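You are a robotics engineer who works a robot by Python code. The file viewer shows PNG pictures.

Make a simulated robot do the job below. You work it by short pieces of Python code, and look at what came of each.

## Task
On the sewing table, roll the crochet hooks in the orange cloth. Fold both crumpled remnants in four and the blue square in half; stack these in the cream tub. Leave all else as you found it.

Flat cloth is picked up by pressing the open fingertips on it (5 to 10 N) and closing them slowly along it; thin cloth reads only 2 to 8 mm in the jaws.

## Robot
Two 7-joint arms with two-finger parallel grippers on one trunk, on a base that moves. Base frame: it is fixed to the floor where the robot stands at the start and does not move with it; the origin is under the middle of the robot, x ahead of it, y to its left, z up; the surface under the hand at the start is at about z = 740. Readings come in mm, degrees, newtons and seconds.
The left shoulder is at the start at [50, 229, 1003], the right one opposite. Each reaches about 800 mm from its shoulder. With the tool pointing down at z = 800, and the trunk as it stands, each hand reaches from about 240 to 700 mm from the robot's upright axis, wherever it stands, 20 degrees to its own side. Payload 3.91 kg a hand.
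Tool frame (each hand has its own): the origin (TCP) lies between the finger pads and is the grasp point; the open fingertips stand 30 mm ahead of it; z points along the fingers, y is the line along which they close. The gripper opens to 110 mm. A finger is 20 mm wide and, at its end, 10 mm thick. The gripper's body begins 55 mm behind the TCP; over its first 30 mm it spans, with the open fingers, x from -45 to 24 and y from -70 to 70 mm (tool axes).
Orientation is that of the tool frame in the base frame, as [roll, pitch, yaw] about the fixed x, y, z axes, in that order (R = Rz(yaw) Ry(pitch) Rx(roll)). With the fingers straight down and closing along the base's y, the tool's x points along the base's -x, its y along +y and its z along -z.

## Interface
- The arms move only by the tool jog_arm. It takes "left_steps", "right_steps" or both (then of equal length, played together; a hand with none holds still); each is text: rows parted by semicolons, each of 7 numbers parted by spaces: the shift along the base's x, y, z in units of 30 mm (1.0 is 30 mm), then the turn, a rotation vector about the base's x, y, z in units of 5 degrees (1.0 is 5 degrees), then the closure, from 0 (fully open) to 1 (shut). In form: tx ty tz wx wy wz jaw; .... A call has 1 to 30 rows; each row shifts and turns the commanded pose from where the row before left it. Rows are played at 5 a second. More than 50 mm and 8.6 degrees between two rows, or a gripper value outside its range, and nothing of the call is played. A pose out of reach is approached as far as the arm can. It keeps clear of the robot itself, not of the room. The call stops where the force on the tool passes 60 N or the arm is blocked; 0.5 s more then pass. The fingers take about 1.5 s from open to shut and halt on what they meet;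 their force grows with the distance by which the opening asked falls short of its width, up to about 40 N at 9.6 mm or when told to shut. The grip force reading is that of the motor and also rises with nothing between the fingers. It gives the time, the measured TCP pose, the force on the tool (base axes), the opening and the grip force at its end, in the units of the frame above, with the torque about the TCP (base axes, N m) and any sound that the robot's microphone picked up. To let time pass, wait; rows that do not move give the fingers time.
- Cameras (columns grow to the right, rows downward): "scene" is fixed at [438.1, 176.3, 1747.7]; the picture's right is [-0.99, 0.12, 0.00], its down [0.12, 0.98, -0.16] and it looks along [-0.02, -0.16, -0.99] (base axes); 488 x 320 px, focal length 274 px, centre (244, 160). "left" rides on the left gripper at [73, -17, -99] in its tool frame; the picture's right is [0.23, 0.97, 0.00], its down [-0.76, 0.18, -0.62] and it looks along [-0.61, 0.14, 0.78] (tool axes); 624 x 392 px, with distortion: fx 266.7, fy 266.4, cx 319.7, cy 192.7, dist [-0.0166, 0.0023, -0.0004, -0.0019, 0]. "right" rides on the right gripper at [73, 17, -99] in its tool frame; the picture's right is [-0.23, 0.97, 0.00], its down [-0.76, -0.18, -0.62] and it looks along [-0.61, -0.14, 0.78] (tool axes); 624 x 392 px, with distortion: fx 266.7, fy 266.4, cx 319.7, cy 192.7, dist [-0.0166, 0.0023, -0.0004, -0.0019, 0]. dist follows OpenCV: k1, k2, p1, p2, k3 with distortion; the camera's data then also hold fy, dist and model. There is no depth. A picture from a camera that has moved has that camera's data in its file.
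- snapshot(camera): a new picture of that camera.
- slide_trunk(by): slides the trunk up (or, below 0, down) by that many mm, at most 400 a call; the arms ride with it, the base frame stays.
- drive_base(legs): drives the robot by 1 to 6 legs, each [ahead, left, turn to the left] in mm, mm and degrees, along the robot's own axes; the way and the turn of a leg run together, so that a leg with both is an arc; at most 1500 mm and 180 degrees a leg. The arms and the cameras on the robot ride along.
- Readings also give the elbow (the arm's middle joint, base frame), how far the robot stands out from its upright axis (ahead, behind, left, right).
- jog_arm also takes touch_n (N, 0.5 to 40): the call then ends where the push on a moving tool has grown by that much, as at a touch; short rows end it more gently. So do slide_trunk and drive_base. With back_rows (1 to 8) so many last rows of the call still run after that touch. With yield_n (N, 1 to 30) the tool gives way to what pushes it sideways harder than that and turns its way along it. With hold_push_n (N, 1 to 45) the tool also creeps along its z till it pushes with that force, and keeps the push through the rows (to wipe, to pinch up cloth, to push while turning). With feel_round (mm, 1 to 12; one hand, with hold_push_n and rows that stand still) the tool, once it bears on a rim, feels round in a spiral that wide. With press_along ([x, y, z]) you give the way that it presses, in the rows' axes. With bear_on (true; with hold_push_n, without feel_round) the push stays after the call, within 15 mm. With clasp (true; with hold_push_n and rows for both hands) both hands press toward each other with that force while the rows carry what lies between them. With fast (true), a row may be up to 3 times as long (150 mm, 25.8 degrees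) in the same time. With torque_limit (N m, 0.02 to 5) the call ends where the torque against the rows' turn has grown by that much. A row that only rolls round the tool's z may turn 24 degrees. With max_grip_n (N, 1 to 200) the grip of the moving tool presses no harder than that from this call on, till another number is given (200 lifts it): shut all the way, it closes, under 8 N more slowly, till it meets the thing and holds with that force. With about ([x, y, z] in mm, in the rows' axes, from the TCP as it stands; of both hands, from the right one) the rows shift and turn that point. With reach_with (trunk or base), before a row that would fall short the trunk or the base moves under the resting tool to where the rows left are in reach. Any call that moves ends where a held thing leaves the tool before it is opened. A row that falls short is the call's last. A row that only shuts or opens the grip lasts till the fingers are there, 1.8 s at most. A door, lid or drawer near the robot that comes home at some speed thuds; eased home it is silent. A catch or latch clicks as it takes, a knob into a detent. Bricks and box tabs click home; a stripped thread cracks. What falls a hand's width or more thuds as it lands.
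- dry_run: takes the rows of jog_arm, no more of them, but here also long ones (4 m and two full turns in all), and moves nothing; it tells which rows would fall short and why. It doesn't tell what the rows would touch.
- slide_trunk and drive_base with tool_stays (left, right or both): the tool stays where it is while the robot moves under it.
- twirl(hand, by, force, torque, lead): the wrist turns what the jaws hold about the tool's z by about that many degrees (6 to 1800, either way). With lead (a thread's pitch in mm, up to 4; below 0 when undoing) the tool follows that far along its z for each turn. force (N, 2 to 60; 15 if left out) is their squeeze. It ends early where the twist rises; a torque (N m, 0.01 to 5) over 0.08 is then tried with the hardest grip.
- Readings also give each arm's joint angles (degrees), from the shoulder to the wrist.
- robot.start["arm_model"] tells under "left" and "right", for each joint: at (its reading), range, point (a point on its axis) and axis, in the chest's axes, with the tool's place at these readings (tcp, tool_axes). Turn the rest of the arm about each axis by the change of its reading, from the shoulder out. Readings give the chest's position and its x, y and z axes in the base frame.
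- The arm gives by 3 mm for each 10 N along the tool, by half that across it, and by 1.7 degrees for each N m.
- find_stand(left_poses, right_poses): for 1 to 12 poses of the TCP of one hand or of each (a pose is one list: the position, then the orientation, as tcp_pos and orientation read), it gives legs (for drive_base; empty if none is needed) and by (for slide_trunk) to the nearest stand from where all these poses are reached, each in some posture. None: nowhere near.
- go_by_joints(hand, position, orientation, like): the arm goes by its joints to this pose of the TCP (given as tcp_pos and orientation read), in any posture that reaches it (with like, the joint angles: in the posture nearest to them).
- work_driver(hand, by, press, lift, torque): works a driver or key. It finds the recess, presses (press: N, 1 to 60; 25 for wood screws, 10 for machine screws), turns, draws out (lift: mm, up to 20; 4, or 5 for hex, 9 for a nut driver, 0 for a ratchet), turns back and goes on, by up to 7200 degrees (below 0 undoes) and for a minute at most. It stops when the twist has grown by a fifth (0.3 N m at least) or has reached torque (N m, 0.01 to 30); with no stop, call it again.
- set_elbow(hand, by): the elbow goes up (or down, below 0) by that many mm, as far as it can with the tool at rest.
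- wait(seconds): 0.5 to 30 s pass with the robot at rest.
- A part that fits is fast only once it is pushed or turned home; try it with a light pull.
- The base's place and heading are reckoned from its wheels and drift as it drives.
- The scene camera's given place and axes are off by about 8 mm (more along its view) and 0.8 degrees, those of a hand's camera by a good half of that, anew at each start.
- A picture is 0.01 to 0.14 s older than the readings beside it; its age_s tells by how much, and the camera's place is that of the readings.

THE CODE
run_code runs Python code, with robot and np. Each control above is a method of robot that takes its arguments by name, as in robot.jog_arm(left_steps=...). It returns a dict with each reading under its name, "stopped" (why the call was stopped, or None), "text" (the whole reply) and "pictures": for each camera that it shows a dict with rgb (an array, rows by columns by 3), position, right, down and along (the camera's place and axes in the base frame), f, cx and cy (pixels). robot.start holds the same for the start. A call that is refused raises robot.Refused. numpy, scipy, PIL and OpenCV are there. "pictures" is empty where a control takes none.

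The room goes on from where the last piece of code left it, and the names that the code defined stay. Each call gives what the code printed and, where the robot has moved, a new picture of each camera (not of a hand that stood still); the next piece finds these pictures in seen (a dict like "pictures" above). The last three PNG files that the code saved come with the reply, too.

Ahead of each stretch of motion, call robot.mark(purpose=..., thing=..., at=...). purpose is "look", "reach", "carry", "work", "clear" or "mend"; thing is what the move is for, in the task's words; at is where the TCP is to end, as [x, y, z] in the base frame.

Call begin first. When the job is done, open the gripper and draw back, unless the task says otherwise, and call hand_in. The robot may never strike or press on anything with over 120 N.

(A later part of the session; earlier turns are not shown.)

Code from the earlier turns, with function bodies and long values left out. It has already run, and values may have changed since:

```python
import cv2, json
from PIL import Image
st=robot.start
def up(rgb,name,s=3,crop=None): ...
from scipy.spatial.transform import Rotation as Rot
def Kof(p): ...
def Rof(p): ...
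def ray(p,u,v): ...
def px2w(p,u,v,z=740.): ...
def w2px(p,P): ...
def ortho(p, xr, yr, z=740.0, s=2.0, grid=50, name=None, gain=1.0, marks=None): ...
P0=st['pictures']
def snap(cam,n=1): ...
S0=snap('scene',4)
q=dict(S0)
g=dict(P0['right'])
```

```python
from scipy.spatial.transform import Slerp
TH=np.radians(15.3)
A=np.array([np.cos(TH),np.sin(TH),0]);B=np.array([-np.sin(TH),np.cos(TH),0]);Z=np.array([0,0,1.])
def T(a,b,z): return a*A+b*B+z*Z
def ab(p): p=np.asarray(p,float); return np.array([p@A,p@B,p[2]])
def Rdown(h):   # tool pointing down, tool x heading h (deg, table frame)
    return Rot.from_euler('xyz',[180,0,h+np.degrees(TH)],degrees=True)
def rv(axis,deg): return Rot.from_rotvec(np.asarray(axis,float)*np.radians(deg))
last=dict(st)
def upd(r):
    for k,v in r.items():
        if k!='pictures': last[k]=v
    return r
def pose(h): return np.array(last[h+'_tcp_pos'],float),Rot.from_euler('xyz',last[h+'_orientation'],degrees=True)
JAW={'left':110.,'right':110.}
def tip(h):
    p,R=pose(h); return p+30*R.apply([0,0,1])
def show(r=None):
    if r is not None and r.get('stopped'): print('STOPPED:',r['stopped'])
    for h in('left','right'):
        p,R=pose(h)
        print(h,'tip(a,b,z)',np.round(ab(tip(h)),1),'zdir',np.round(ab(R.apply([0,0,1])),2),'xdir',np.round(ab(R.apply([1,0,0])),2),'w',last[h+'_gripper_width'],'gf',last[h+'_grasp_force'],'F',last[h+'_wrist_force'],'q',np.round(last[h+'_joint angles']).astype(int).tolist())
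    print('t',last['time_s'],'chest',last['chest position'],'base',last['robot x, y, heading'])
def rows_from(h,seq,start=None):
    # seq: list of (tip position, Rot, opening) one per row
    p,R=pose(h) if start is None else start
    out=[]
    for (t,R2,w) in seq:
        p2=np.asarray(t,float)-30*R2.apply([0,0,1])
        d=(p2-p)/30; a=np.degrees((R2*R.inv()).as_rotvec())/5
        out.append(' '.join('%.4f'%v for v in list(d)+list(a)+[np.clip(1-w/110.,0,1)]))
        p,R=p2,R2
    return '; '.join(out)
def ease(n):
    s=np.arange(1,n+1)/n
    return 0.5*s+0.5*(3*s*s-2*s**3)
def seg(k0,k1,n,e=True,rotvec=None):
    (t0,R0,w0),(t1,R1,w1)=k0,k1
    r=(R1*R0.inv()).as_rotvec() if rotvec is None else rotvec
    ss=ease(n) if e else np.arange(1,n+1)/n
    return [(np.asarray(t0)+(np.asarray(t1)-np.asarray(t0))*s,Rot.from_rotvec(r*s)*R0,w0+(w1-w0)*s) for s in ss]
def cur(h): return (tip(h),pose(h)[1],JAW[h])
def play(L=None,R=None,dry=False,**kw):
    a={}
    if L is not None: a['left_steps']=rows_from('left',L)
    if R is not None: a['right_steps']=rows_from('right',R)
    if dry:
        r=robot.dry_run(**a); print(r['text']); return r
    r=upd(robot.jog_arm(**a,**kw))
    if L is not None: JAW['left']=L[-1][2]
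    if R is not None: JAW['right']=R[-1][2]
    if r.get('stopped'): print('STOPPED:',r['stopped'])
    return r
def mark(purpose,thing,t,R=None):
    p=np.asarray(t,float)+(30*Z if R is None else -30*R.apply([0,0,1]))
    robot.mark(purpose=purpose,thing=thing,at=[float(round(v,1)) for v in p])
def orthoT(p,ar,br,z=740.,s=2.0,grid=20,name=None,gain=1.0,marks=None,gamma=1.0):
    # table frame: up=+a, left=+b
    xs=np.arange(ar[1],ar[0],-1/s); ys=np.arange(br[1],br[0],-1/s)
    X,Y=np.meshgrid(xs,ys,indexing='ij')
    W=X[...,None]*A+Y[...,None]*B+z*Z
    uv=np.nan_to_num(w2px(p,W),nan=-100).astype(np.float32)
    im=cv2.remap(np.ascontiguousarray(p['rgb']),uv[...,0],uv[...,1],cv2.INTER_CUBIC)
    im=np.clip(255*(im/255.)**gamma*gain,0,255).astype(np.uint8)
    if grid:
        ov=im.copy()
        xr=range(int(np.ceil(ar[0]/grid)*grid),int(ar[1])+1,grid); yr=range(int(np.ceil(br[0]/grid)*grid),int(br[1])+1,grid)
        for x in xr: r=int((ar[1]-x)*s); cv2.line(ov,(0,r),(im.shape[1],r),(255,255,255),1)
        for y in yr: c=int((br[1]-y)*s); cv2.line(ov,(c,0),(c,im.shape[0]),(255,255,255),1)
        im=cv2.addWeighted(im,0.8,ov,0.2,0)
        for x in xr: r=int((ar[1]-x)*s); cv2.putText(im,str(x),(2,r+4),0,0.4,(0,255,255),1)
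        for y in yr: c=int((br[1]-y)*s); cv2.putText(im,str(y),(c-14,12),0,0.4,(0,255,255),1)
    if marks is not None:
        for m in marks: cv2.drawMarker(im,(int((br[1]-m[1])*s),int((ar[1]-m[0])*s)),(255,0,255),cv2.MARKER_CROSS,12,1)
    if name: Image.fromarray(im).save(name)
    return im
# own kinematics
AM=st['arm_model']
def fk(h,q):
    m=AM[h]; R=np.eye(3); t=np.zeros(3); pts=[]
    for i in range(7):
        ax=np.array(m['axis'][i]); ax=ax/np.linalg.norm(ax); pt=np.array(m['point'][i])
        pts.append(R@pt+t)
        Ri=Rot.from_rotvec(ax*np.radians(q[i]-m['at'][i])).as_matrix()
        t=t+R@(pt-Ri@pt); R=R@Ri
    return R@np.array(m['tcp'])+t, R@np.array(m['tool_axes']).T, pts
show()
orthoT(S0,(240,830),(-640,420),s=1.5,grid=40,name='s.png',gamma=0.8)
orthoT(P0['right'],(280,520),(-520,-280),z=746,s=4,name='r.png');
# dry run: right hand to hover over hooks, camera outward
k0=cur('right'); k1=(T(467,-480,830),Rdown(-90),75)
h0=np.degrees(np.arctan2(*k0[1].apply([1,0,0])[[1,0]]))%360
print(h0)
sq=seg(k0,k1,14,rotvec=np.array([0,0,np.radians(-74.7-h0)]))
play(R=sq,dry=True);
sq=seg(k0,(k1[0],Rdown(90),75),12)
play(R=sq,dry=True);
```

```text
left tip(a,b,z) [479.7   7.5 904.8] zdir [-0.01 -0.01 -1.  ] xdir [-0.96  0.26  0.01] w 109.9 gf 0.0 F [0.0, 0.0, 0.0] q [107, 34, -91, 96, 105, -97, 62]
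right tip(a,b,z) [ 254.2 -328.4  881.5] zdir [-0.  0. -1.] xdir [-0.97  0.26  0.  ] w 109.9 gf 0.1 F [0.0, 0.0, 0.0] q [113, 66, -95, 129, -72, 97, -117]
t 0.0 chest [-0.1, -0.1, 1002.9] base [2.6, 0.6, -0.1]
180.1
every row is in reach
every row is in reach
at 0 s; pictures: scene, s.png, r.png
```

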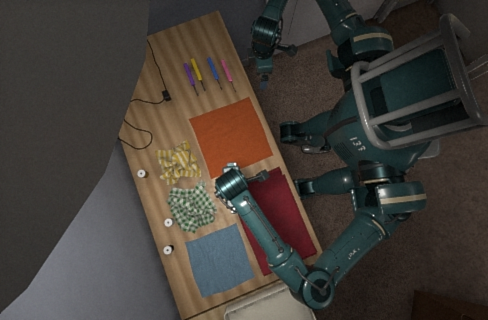

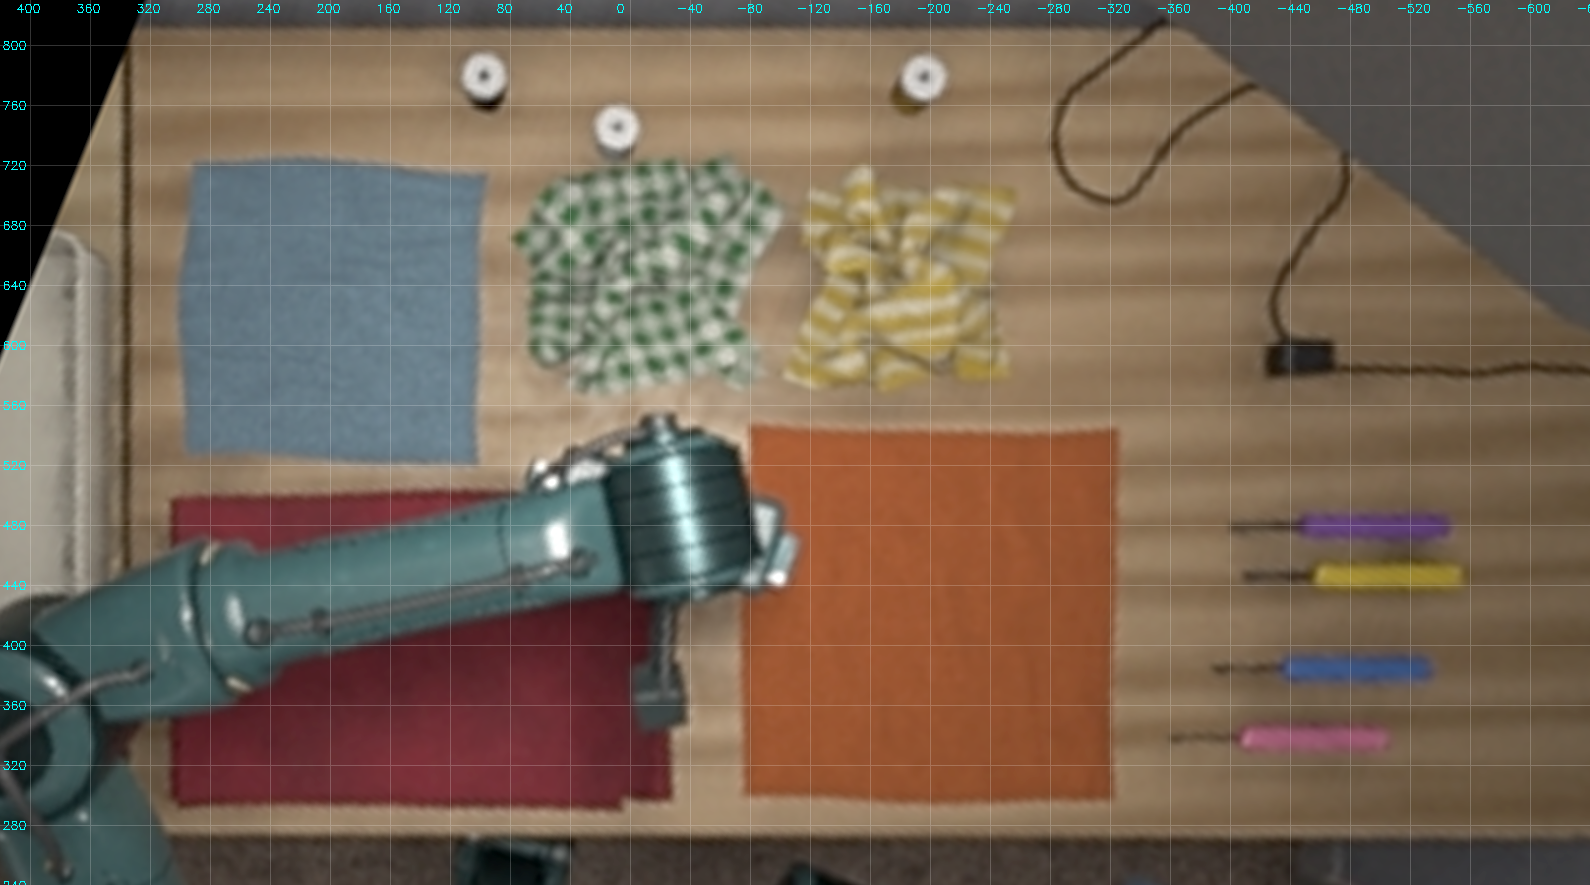

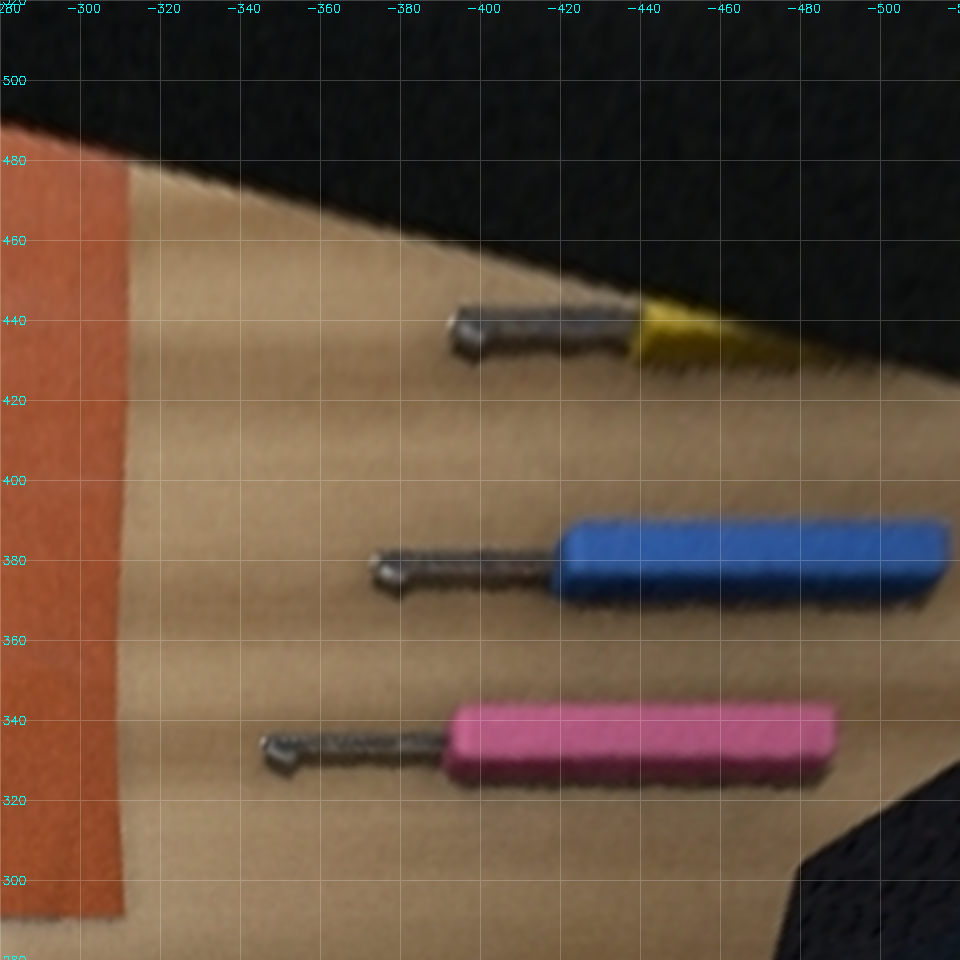

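```python
for hr,rvz in ((90,None),(-90,np.array([0,0,np.radians(-74.7-180.1)]))):
  for sp in (170,150,120):
    print('right heading',hr,'spacing',sp)
    L=seg(cur('left'),(T(525,-195+sp/2,742),Rdown(90),40),14)
    R=seg(cur('right'),(T(525,-195-sp/2,742),Rdown(hr),40),14,rotvec=rvz)
    play(L=L,R=R,dry=True)
  for a0 in (440,380):
    k1=(T(a0,-215,744),Rdown(hr),60)
    R=seg(cur('right'),k1,14,rotvec=rvz)
    k2=(T(a0,-215,770),rv(B,-60)*Rdown(hr),60)
    k3=(T(a0,-215,770),rv(B,35)*Rdown(hr),60)
    R+=seg(k1,k2,6)+seg(k2,k3,10)
    print('stroke',a0,np.round(ab(k2[1].apply([0,0,1])),2)); play(R=R,dry=True)
```

```text
right heading 90 spacing 170
every row is in reach
right heading 90 spacing 150
every row is in reach
right heading 90 spacing 120
every row is in reach
stroke 440 [ 0.87  0.   -0.5 ]
right hand would fall short: row 20 (row 20: joint 5 at its end (1 is at the shoulder); short by 2.0 mm and 6.0 degrees; another posture of the arm reaches the last pose; with reach_with the robot looks for a place from which the rows are in reach)
stroke 380 [ 0.87  0.   -0.5 ]
right hand would fall short: row 20 (row 20: joint 5 at its end (1 is at the shoulder); short by 3.0 mm and 9.0 degrees; another posture of the arm reaches the last pose; with reach_with the robot looks for a place from which the rows are in reach)
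right heading -90 spacing 170
every row is in reach
right heading -90 spacing 150
every row is in reach
right heading -90 spacing 120
every row is in reach
stroke 440 [ 0.87 -0.   -0.5 ]
right hand would fall short: row 20 (row 20: joint 5, 7 at its end (1 is at the shoulder); short by 2.0 mm and 6.0 degrees; another posture of the arm reaches the last pose; with reach_with the robot looks for a place from which the rows are in reach)
stroke 380 [ 0.87 -0.   -0.5 ]
right hand would fall short: row 20, 21 (row 20: joint 5, 7 at its end (1 is at the shoulder); short by 4.0 mm and 9.0 degrees; another posture of the arm reaches the last pose; with reach_with the robot looks for a place from which the rows are in reach)
at 0 s; pictures: scene
```

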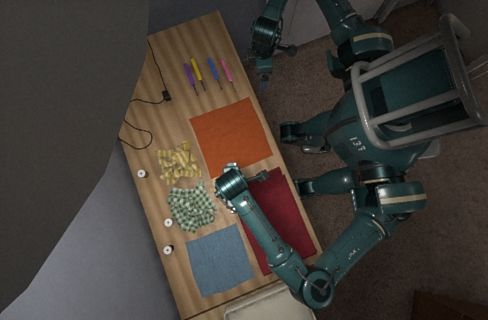

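```python
rvz=np.array([0,0,np.radians(-74.7-180.1)])
for a0 in (440,380):
    k1=(T(a0,-215,744),Rdown(90),60)
    L=seg(cur('left'),k1,10)
    k2=(T(a0,-215,770),rv(B,-65)*Rdown(90),60)
    k3=(T(a0,-215,770),rv(B,35)*Rdown(90),60)
    L+=seg(k1,k2,8)+seg(k2,k3,12)
    print('left stroke',a0); play(L=L,dry=True)
for a0 in (300,330,400):
  for tl in (30,45):
    k1=(T(525,-285,744),Rdown(-90),60)
    R=seg(cur('right'),k1,14,rotvec=rvz)
    k2=(T(a0,-285,750),rv(B,-tl)*Rdown(-90),60)
    R+=seg(k1,k2,12)
    print('right fold',a0,tl); play(R=R,dry=True)
    k1=(T(525,-115,744),Rdown(90),60)
    L=seg(cur('left'),k1,14)
    k2=(T(a0,-115,750),rv(B,-tl)*Rdown(90),60)
    L+=seg(k1,k2,12)
    print('left fold',a0,tl); play(L=L,dry=True)
```

```text
left stroke 440
left hand would fall short: row 30 (row 30: joint 2 at its end (1 is at the shoulder); short by 3.0 mm and 5.0 degrees; no clear posture reaches the last pose from here; it does with the base 100.0 mm ahead and 0.0 to the left; it does with the tool turned by [8.0, -29.0, 0.0] degrees about the base axes; with reach_with the robot looks for a place from which the rows are in reach)
left stroke 380
every row is in reach
right fold 300 30
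right hand would fall short: row 26 (row 26: joint 4 at its end (1 is at the shoulder); short by 8.0 mm and 1.0 degrees; the last pose is in reach with the trunk moved by 50.0 mm; with reach_with the robot looks for a place from which the rows are in reach)
left fold 300 30
every row is in reach
right fold 300 45
right hand would fall short: row 24, 25, 26 (row 24: joint 4 at its end (1 is at the shoulder); short by 5.0 mm and 1.0 degrees; the last pose is in reach with the trunk moved by 100.0 mm; with reach_with the robot looks for a place from which the rows are in reach)
left fold 300 45
every row is in reach
right fold 330 30
every row is in reach
left fold 330 30
every row is in reach
right fold 330 45
right hand would fall short: row 26 (row 26: joint 4 at its end (1 is at the shoulder); short by 10.0 mm and 2.0 degrees; the last pose is in reach with the trunk moved by 50.0 mm; with reach_with the robot looks for a place from which the rows are in reach)
left fold 330 45
every row is in reach
right fold 400 30
every row is in reach
left fold 400 30
every row is in reach
right fold 400 45
every row is in reach
left fold 400 45
every row is in reach
at 0 s; pictures: scene
```

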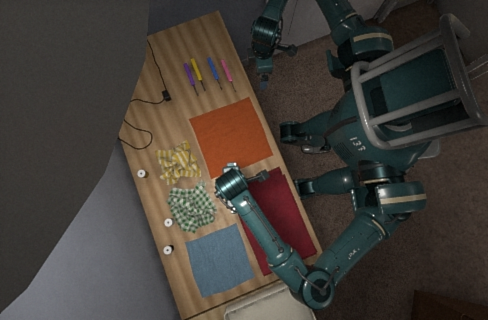

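```python
k1=(T(457,-482,800),Rdown(-90),72)
mark('reach','crochet hooks (purple and yellow)',T(457,-482,742))
sq=seg(cur('right'),k1,16,rotvec=rvz)
try:
    r=play(R=sq)
except robot.Refused as e:
    print(e)
print(r['text'])
show()
```

```text
row 1 steps farther than a row can; nothing moved
Traceback (most recent call last):
  File "code7", line 9, in <module>
    print(r['text'])
          ^
NameError: name 'r' is not defined
at 0 s; pictures: scene
```

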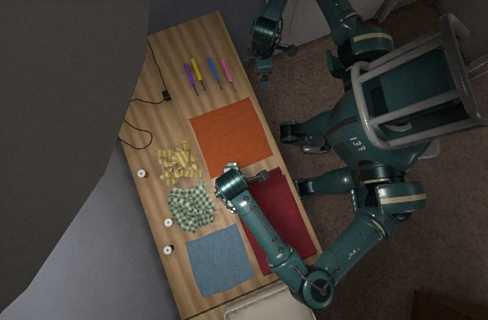

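```python
k0=cur('right')
s1=seg(k0,k1,30,e=True); s2=seg(k0,k1,30,e=False,rotvec=rvz)
sq=[(a[0],b[1],a[2]) for a,b in zip(s1,s2)]
r=play(R=sq)
print(r['text'])
show()
```

```text
time_s: 6.4
left_tcp_pos: [460.9, 134.0, 934.7]
left_orientation: [-179.6, -0.3, 180.0]
left_wrist_force: [0.3, -0.1, -0.1]
left_moment: [0.01, 0.03, 0.0]
left_gripper_width: 109.9
left_grasp_force: 0.0
left_joint angles: [107.1, 34.5, -90.7, 95.5, 105.4, -97.3, 62.1]
left_elbow: [305.2, 387.8, 1080.0]
right_tcp_pos: [568.4, -343.7, 830.2]
right_orientation: [179.8, -0.2, -74.7]
right_wrist_force: [0.1, 0.5, 0.2]
right_moment: [-0.07, 0.01, -0.01]
right_gripper_width: 71.6
right_grasp_force: 0.1
right_joint angles: [102.9, 43.8, -110.0, 66.7, -77.2, 83.9, 95.3]
right_elbow: [282.1, -430.0, 1048.0]
right joints allow a turn about the tool's z of: [80.0, -260.0]
trunk travel left (down, up): [-223.0, 280.0]
robot x, y, heading: [2.6, 0.6, -0.1]
stands out: [630.0, 300.0, 450.0, 500.0]
chest position: [0.1, -0.1, 1002.1]
chest axes: [[1.0, 0.0, -0.0001], [0.0, 1.0, -0.0001], [0.0001, 0.0001, 1.0]]
left tip(a,b,z) [479.7   7.5 904.7] zdir [-0.01 -0.01 -1.  ] xdir [-0.96  0.26  0.01] w 109.9 gf 0.0 F [0.3, -0.1, -0.1] q [107, 34, -91, 96, 105, -97, 62]
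right tip(a,b,z) [ 457.5 -481.6  800.2] zdir [-0. -0. -1.] xdir [-0. -1.  0.] w 71.6 gf 0.1 F [0.1, 0.5, 0.2] q [103, 44, -110, 67, -77, 84, 95]
t 6.4 chest [0.1, -0.1, 1002.1] base [2.6, 0.6, -0.1]
at 6 s; pictures: scene, right
```

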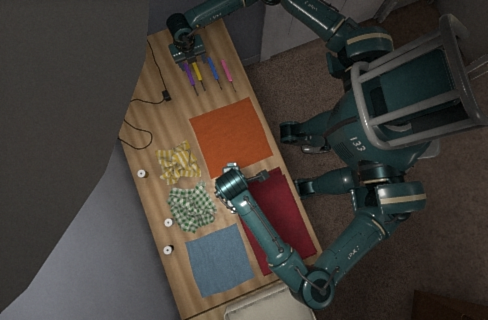

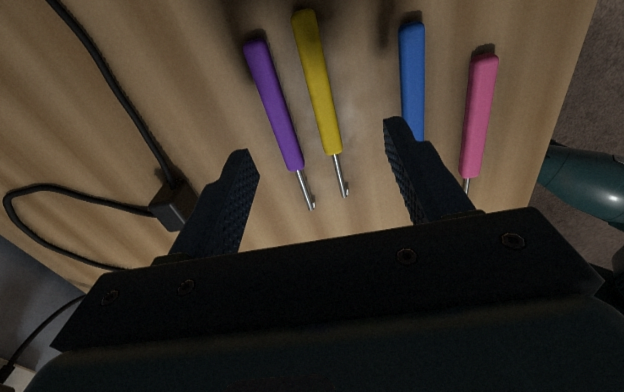

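```python
p=seen['right']; R1=p
orthoT(p,(300,540),(-560,-320),z=752,s=4,name='r.png',gamma=0.7)
# triangulate hook tips (start right picture vs now)
def tri(obs):
    Am=np.zeros((3,3));bm=np.zeros(3)
    for p,u,v in obs:
        d=ray(p,u,v);M=np.eye(3)-np.outer(d,d);Am+=M;bm+=M@np.array(p['position'],float)
    X=np.linalg.solve(Am,bm)
    res=[np.linalg.norm(np.cross(ray(p,u,v),X-np.array(p['position'],float))) for p,u,v in obs]
    return X,np.round(res,1)
X,e=tri([(P0['right'],341,227),(p,346,196)]);print(ab(X),e)
up(p['rgb'],'u.png',4,(220,0,520,230))
```

```text
[ 450.21631641 -397.63183884  735.4375123 ] [1. 1.]
at 6 s; pictures: r.png, u.png
```

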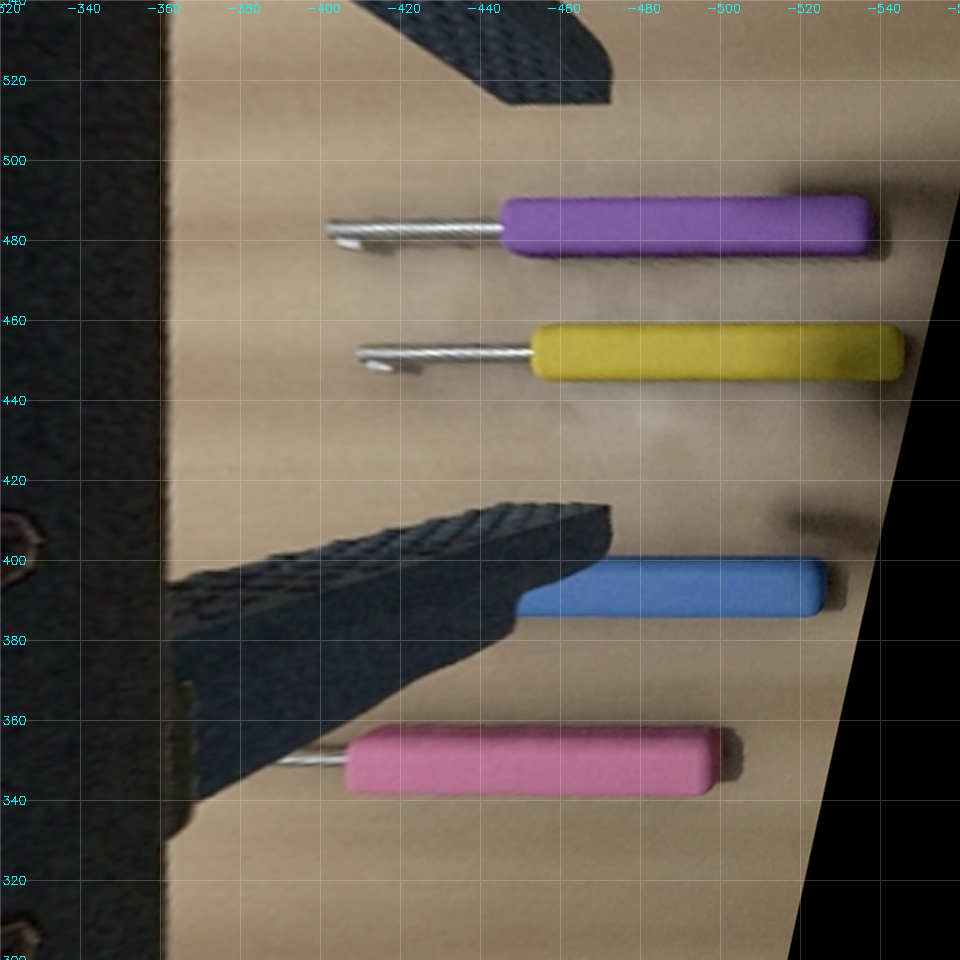

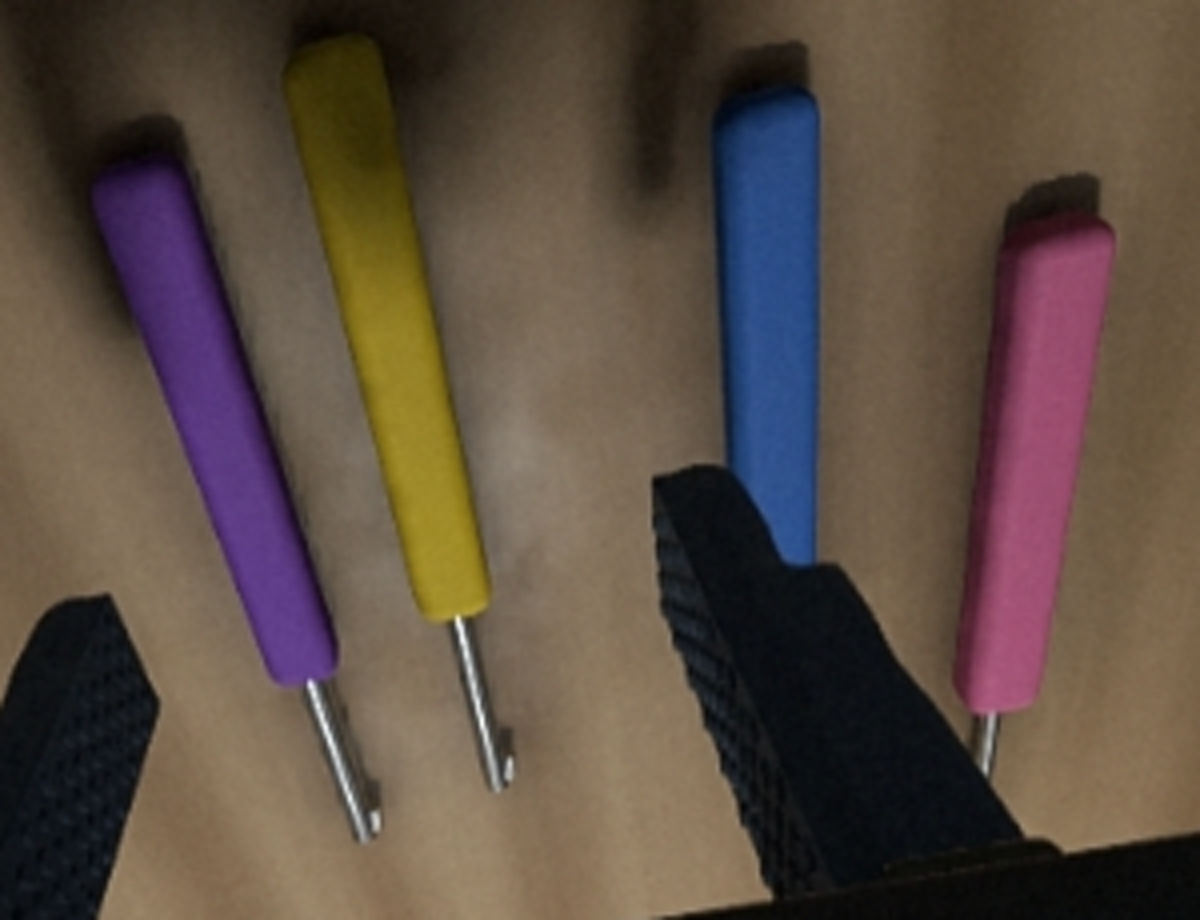

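```python
k1=(T(467,-487,750),Rdown(-90),66)
r=play(R=seg(cur('right'),k1,4))
k2=(T(467,-487,720),Rdown(-90),66)
r=play(R=seg(cur('right'),k2,12,e=False),touch_n=3)
print(r['text'].split('\n')[0:2]); show()
```

```text
STOPPED: stopped in row 5 (right hand): the force on the tool changed by as much as was asked; the commanded pose now lies on the row's line, as far along as the tool got
['time_s: 9.2', 'left_tcp_pos: [460.8, 134.0, 934.7]']
left tip(a,b,z) [479.6   7.5 904.7] zdir [-0.01 -0.01 -1.  ] xdir [-0.96  0.26  0.01] w 109.9 gf 0.1 F [0.1, 0.0, 0.2] q [107, 34, -91, 96, 105, -97, 62]
right tip(a,b,z) [ 466.7 -487.1  742.8] zdir [-0. -0. -1.] xdir [ 0. -1. -0.] w 65.5 gf 0.1 F [0.3, -0.1, 0.6] q [97, 41, -112, 62, -77, 77, 93]
t 9.2 chest [0.1, -0.1, 1003.0] base [2.6, 0.6, -0.1]
at 9 s; pictures: scene, right
```

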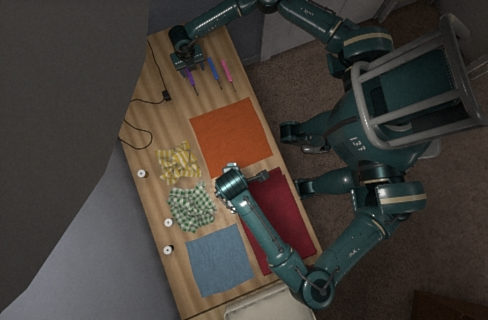

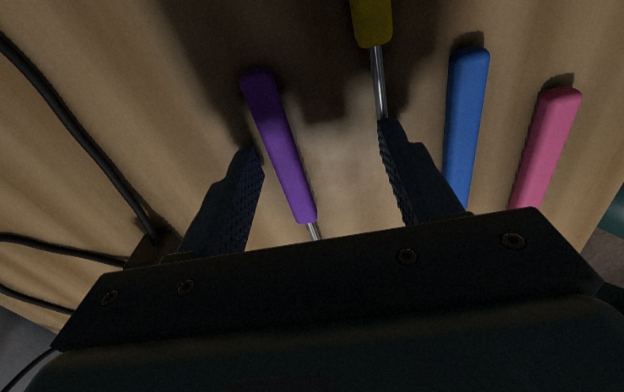

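```python
p=seen['right']; R2=p
print(p['position'],ab(p['position']),ab(R1['position']))
orthoT(p,(300,540),(-620,-380),z=752,s=4,name='r.png',gamma=0.6)
orthoT(snap('scene',3),(280,620),(-680,-300),z=745,s=3,name='s.png',gamma=0.8)
for nm,o in dict(blue_end=[(R1,412,23),(p,470,49)],pink_end=[(R1,486,56),(p,562,89)],purple_end=[(R1,254,41),(p,255,71)],purple_neck=[(R1,296,170),(p,306,222)]).items():
    X,e=tri(o);print(nm,ab(X),e)
```

```text
[ 581.2 -421.9  870.3] [ 449.27273183 -560.30979149  870.3       ] [ 440.18218418 -554.50531533  928.1       ]
blue_end [ 390.14162762 -523.96367442  742.0518852 ] [0.3 0.3]
pink_end [ 341.97275168 -494.35506895  738.42660375] [0. 0.]
purple_end [ 483.98632826 -536.50058726  745.24474342] [0.4 0.4]
purple_neck [ 485.59906505 -441.27152853  745.35580829] [0.1 0.1]
at 9 s; pictures: r.png, s.png
```

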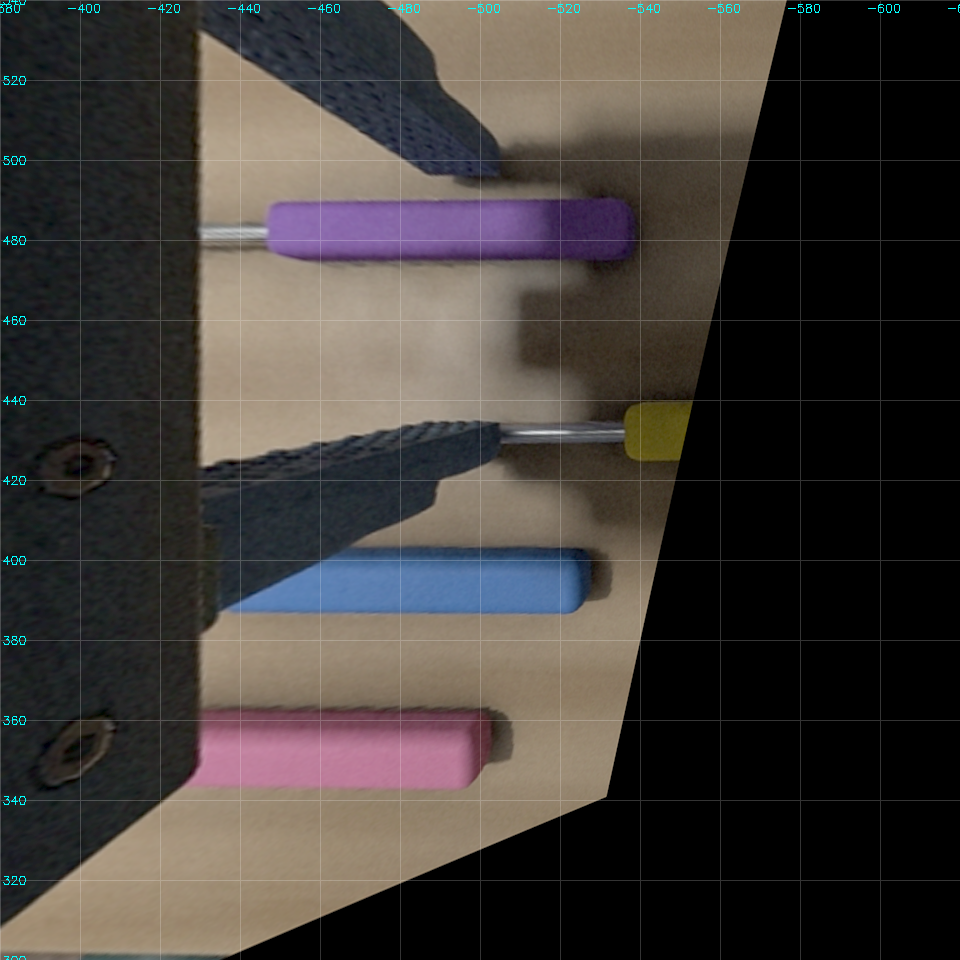

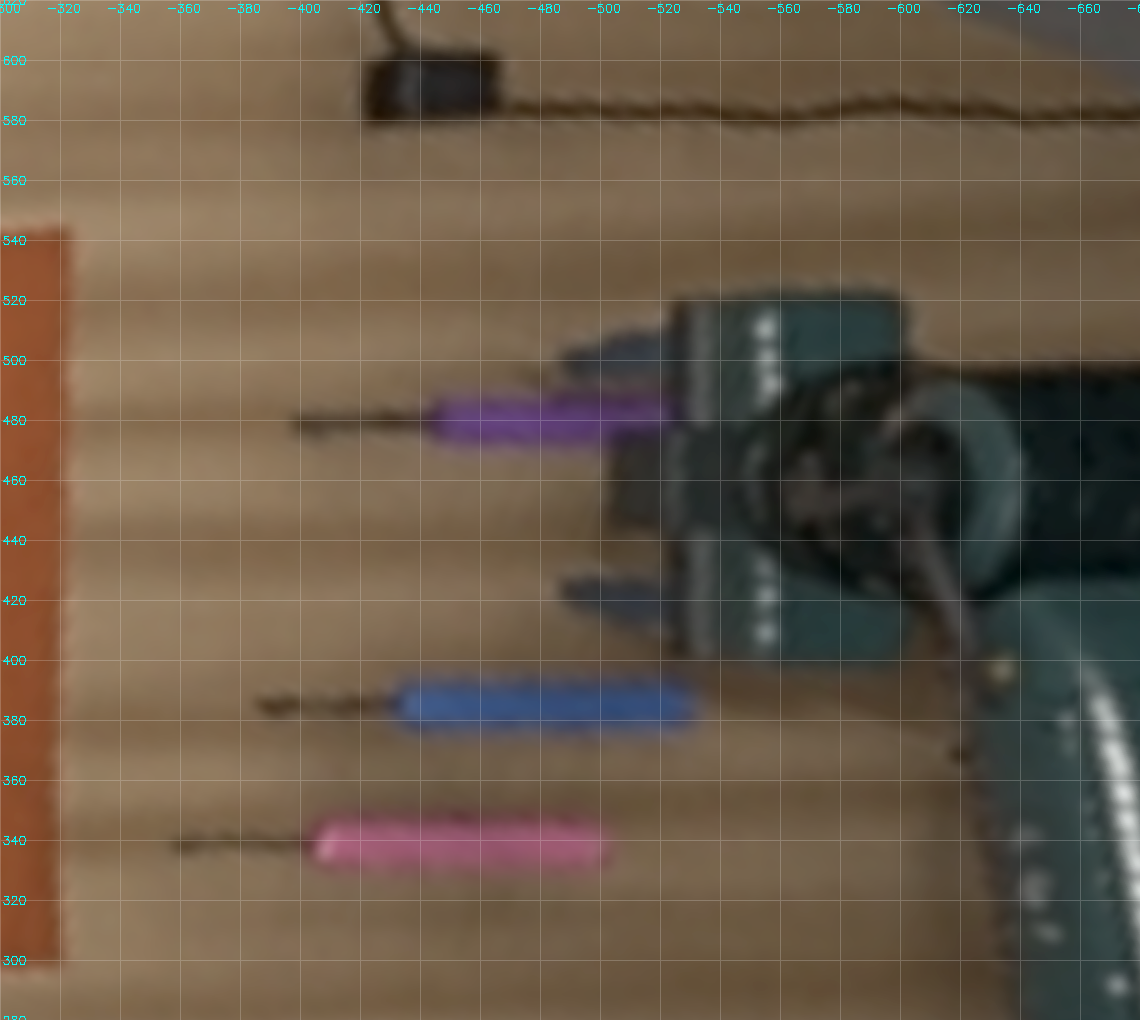

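```python
mark('reach','purple crochet hook',T(482,-484,736))
k0=cur('right'); k1=(T(470,-485,750),Rdown(-90),60); k2=(T(481,-483,745),Rdown(-90),40)
r=play(R=seg(k0,k1,1)+seg(k1,k2,3))
r=play(R=seg(cur('right'),(T(481,-483,724),Rdown(-90),40),10,e=False),touch_n=3)
show()
```

```text
STOPPED: stopped in row 7 (right hand): the force on the tool changed by as much as was asked; the commanded pose now lies on the row's line, as far along as the tool got
left tip(a,b,z) [479.6   7.5 904.7] zdir [-0.01 -0.01 -1.  ] xdir [-0.96  0.26  0.01] w 109.9 gf 0.1 F [0.2, -0.2, 0.2] q [107, 34, -91, 96, 105, -97, 62]
right tip(a,b,z) [ 481.8 -482.8  736.7] zdir [ 0.01 -0.   -1.  ] xdir [ 0. -1.  0.] w 40.0 gf 0.0 F [0.4, 0.3, 0.5] q [95, 38, -111, 58, -77, 77, 92]
t 12.1 chest [0.1, -0.1, 1003.0] base [2.6, 0.6, -0.1]
at 12 s; pictures: scene, right
```

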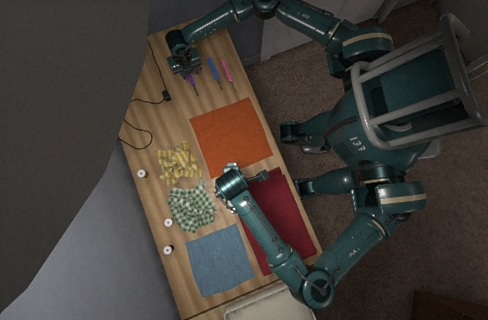

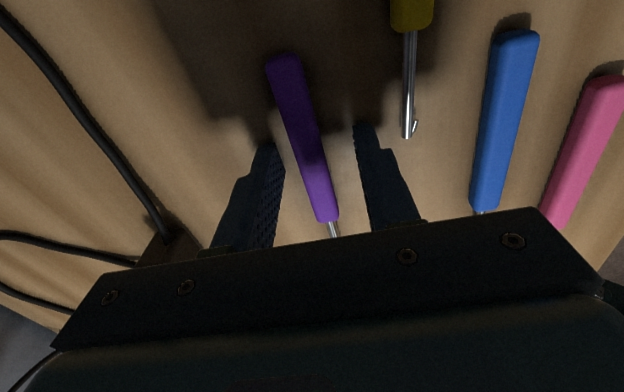

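```python
ZT=736.5
p=seen['right']
print('yellow neck',ab(px2w(p,411,32,744)),'purple neck',ab(px2w(p,327,222,744)),'purple end',ab(px2w(p,284,58,747)))
k1=(T(481,-483,ZT+1.2),Rdown(-90),30)
r=play(R=[k1,(k1[0],k1[1],0)],max_grip_n=15); show()
print(r['text'][-300:])
```

```text
yellow neck [ 432.51948881 -532.88033201  744.        ] purple neck [ 486.25789209 -438.38654834  744.        ] purple end [ 483.37849301 -535.39408847  747.        ]
left tip(a,b,z) [479.7   7.5 904.8] zdir [-0.01 -0.01 -1.  ] xdir [-0.96  0.26  0.01] w 109.9 gf 0.0 F [0.2, -0.3, 0.1] q [107, 34, -91, 96, 105, -97, 62]
right tip(a,b,z) [ 480.7 -483.   737.8] zdir [-0.01  0.01 -1.  ] xdir [-0.01 -1.   -0.01] w 14.2 gf 11.9 F [0.4, 0.3, 0.2] q [95, 38, -111, 57, -76, 78, 91]
t 14.8 chest [0.1, -0.1, 1003.0] base [2.6, 0.6, -0.1]
.1, 1018.9]
right joints allow a turn about the tool's z of: [80.0, -260.0]
trunk travel left (down, up): [-223.0, 280.0]
robot x, y, heading: [2.6, 0.6, -0.1]
stands out: [650.0, 300.0, 450.0, 470.0]
chest position: [0.1, -0.1, 1003.0]
chest axes: [[1.0, 0.0, 0.0], [0.0, 1.0, 0.0], [0.0, 0.0, 1.0]]
at 15 s; pictures: scene, right
```

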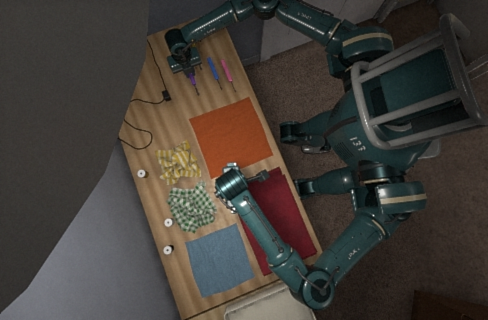

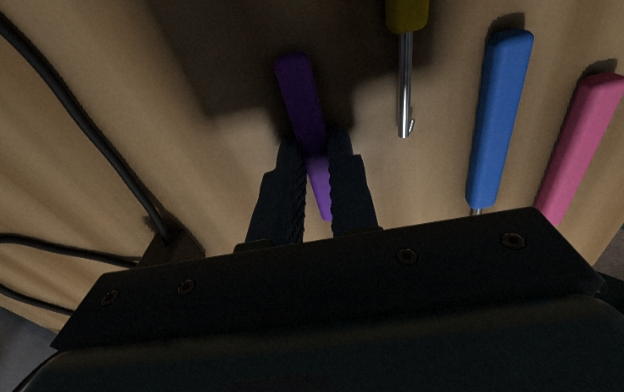

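```python
RR=Rdown(-90)
mark('carry','purple crochet hook, beside the yellow one',T(463,-577,ZT+1.5))
k0=cur('right'); k1=(T(478,-495,ZT+12),RR,0); k2=(T(464,-570,ZT+11),RR,0); k3=(T(463,-577,ZT+2),RR,0)
r=play(R=seg(k0,k1,1)+seg(k1,k2,3,e=False)+seg(k2,k3,2))
show()
```

```text
left tip(a,b,z) [479.6   7.5 904.8] zdir [-0.01 -0.01 -1.  ] xdir [-0.97  0.26  0.01] w 109.9 gf 0.1 F [0.2, -0.1, 0.0] q [107, 34, -91, 96, 105, -97, 62]
right tip(a,b,z) [ 463.1 -576.6  738.5] zdir [ 0.  0. -1.] xdir [ 0. -1. -0.] w 14.2 gf 11.6 F [0.6, 0.3, 0.8] q [92, 39, -109, 40, -75, 80, 73]
t 16.5 chest [-0.0, 0.0, 1003.1] base [2.6, 0.6, -0.1]
at 16 s; pictures: scene, right
```

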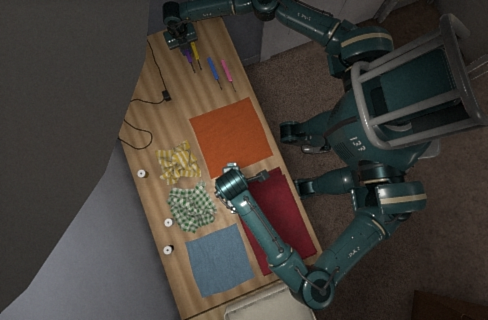

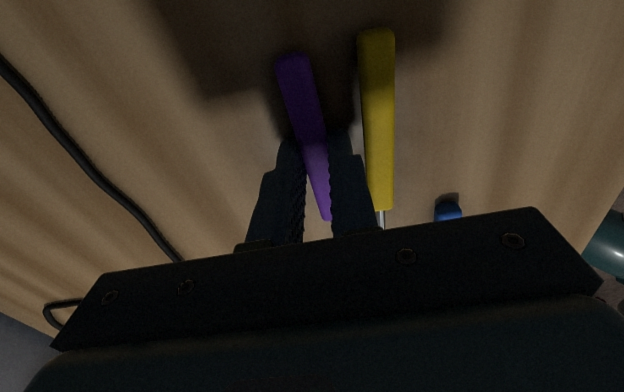

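```python
p=seen['right']
print('yellow',ab(px2w(p,380,209,746)),ab(px2w(p,376,32,746)),'purple',ab(px2w(p,293,58,746)))
mark('reach','purple and yellow hooks',T(448,-577,ZT+1.5))
k0=cur('right'); k0=(k0[0],RR,21)
k1=(T(463,-577,ZT+19),RR,22); k2=(T(448,-577,ZT+19),RR,62); k3=(T(448,-577,ZT+2),RR,62)
r=play(R=[k0]+seg(k0,k1,2)+seg(k1,k2,3)+seg(k2,k3,3))
show()
```

```text
yellow [ 433.59591487 -536.15735475  746.        ] [ 427.12970402 -630.0612923   746.        ] purple [ 461.37925759 -628.1985258   746.        ]
left tip(a,b,z) [479.7   7.4 904.7] zdir [-0.01 -0.01 -1.  ] xdir [-0.96  0.26  0.01] w 109.9 gf 0.0 F [0.2, -0.2, -0.1] q [107, 34, -91, 96, 105, -97, 62]
right tip(a,b,z) [ 447.6 -576.7  737.8] zdir [-0. -0. -1.] xdir [-0. -1.  0.] w 61.5 gf 0.0 F [0.6, 0.1, 0.2] q [93, 43, -110, 47, -76, 79, 77]
t 18.5 chest [0.2, -0.1, 1003.0] base [2.6, 0.6, -0.1]
at 19 s; pictures: scene, right
```

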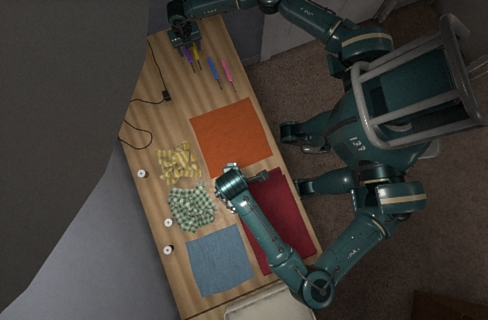

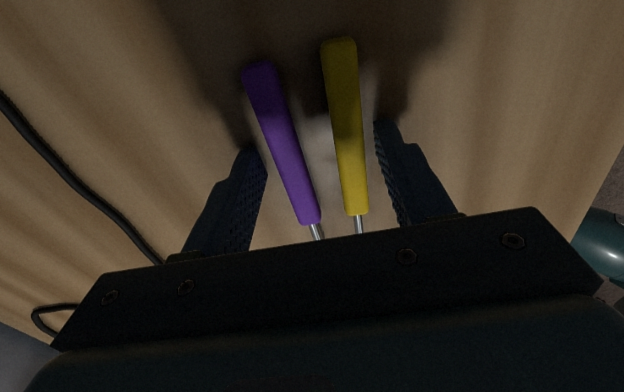

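```python
k0=cur('right')
r=play(R=seg(k0,(k0[0],RR,34),4,e=False)+[(k0[0],RR,0)],max_grip_n=15); show()
if 26<last['right_gripper_width']<33:
    mark('carry','purple and yellow hooks onto the orange cloth',T(447,-215,ZT+3))
    k0=cur('right'); k1=(T(448,-560,ZT+35),RR,0); k2=(T(447,-215,ZT+60),RR,0)
    r=play(R=seg(k0,k1,2)+seg(k1,k2,11)); show()
```

```text
left tip(a,b,z) [479.7   7.5 904.8] zdir [-0.01 -0.01 -1.  ] xdir [-0.96  0.26  0.01] w 109.9 gf 0.1 F [0.2, -0.2, 0.1] q [107, 34, -91, 96, 105, -97, 62]
right tip(a,b,z) [ 447.6 -576.6  738. ] zdir [-0. -0. -1.] xdir [-0. -1.  0.] w 29.3 gf 11.7 F [0.4, 0.0, 0.4] q [93, 43, -110, 47, -76, 79, 77]
t 24.8 chest [0.1, -0.1, 1003.0] base [2.6, 0.6, -0.1]
left tip(a,b,z) [479.6   7.2 904.8] zdir [-0.01 -0.01 -1.  ] xdir [-0.96  0.26  0.01] w 109.9 gf 0.1 F [0.4, -0.3, 0.0] q [107, 34, -91, 96, 105, -97, 62]
right tip(a,b,z) [ 447.  -215.8  796. ] zdir [ 0.  0. -1.] xdir [-0. -1. -0.] w 29.3 gf 12.8 F [0.0, 0.0, -0.3] q [105, 25, -108, 90, -76, 79, 136]
t 28.1 chest [0.2, -0.3, 1002.5] base [2.6, 0.6, -0.1]
at 28 s; pictures: scene, right
```

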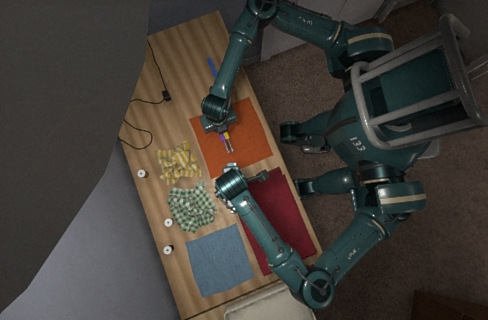

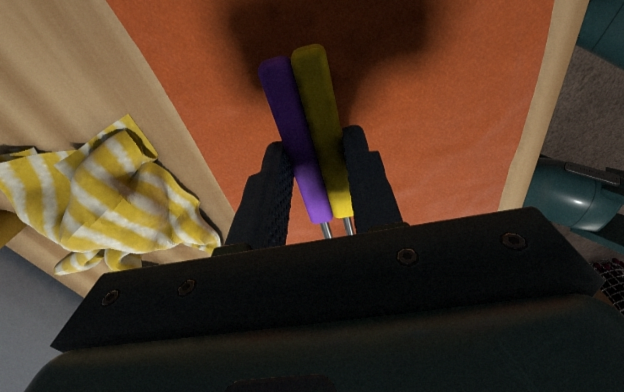

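```python
p=seen['right']; R3=p
orthoT(p,(260,740),(-340,-60),z=738,s=2.5,name='r.png',gamma=0.8);
```

```text
at 28 s; pictures: r.png
```

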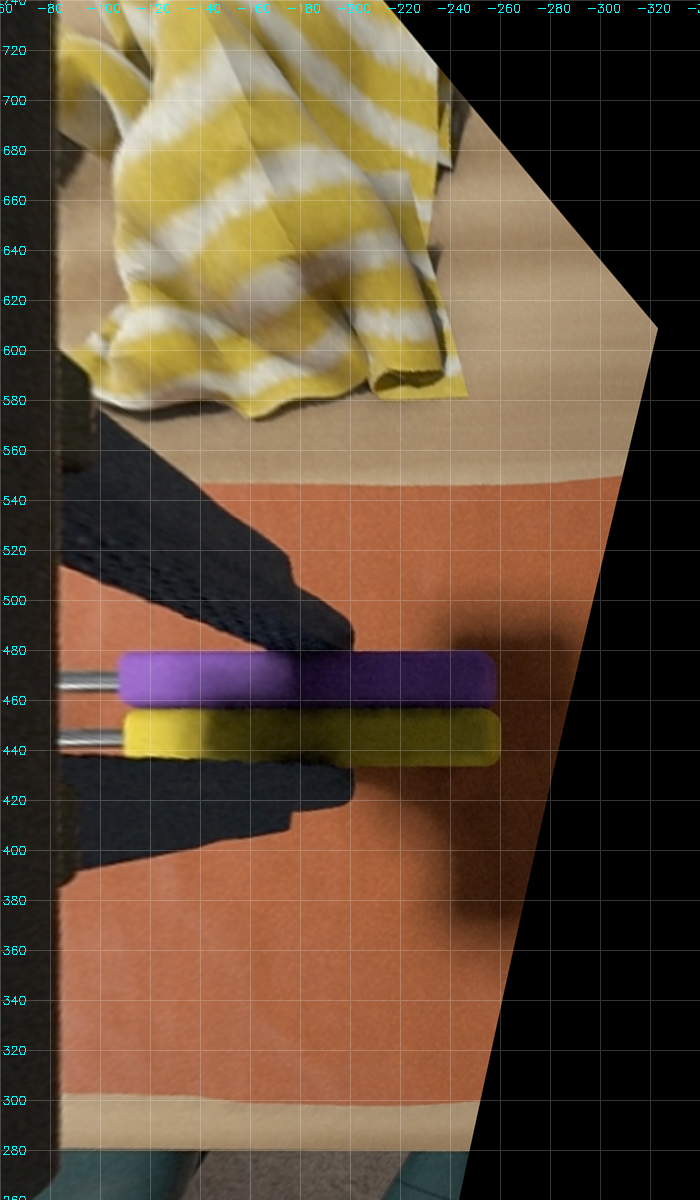

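```python
k0=cur('right'); k1=(T(449,-215,ZT+8),RR,0)
r=play(R=seg(k0,k1,3))
r=play(R=seg(cur('right'),(T(449,-215,ZT-4),RR,0),6,e=False),touch_n=2); show()
```

```text
STOPPED: stopped in row 6 (right hand): the force on the tool changed by as much as was asked; the commanded pose now lies on the row's line, as far along as the tool got
left tip(a,b,z) [479.6   7.5 904.7] zdir [-0.01 -0.01 -1.  ] xdir [-0.96  0.26  0.01] w 109.9 gf 0.0 F [0.1, -0.1, 0.1] q [107, 34, -91, 96, 105, -97, 62]
right tip(a,b,z) [ 449.  -214.6  737.6] zdir [ 0.01  0.   -1.  ] xdir [ 0. -1.  0.] w 29.3 gf 11.7 F [0.2, 0.0, 0.7] q [99, 24, -111, 89, -82, 73, 137]
t 33.2 chest [0.1, -0.1, 1002.5] base [2.6, 0.6, -0.1]
at 33 s; pictures: scene, right
```

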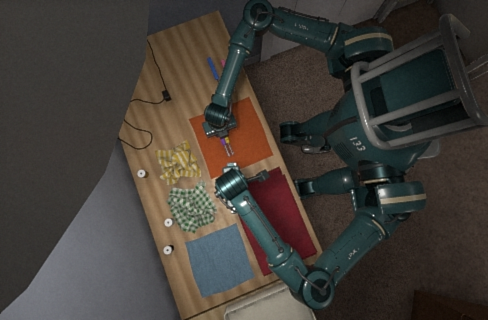

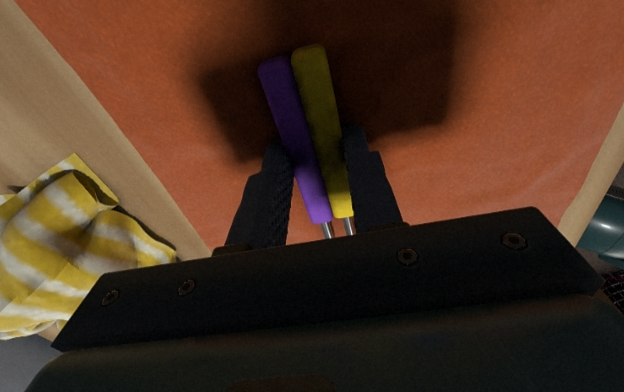

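```python
mark('reach','pink and blue crochet hooks',T(367,-452,ZT+1.5))
k0=cur('right'); k0=(k0[0]+0.7*Z,RR,38)
k1=(T(447,-220,ZT+35),RR,42); k2=(T(367,-452,ZT+28),RR,82)
r=play(R=[k0]+seg(k0,k1,2)+seg(k1,k2,8)); show()
p=robot.snapshot(camera='right')['pictures']['right']
orthoT(p,(280,460),(-560,-360),z=746,s=4,name='r.png',gamma=0.7);
```

```text
left tip(a,b,z) [479.7   7.5 904.8] zdir [-0.01 -0.01 -1.  ] xdir [-0.97  0.26  0.01] w 109.9 gf 0.2 F [0.0, -0.3, 0.0] q [107, 34, -91, 96, 106, -97, 62]
right tip(a,b,z) [ 366.6 -453.2  764.7] zdir [-0.  0. -1.] xdir [-0.01 -1.    0.  ] w 82.4 gf 0.0 F [0.0, 0.0, 0.0] q [105, 60, -113, 96, -83, 79, 109]
t 36.4 chest [-0.0, 0.1, 1001.3] base [2.6, 0.6, -0.1]
at 36 s; pictures: scene, right, r.png
```

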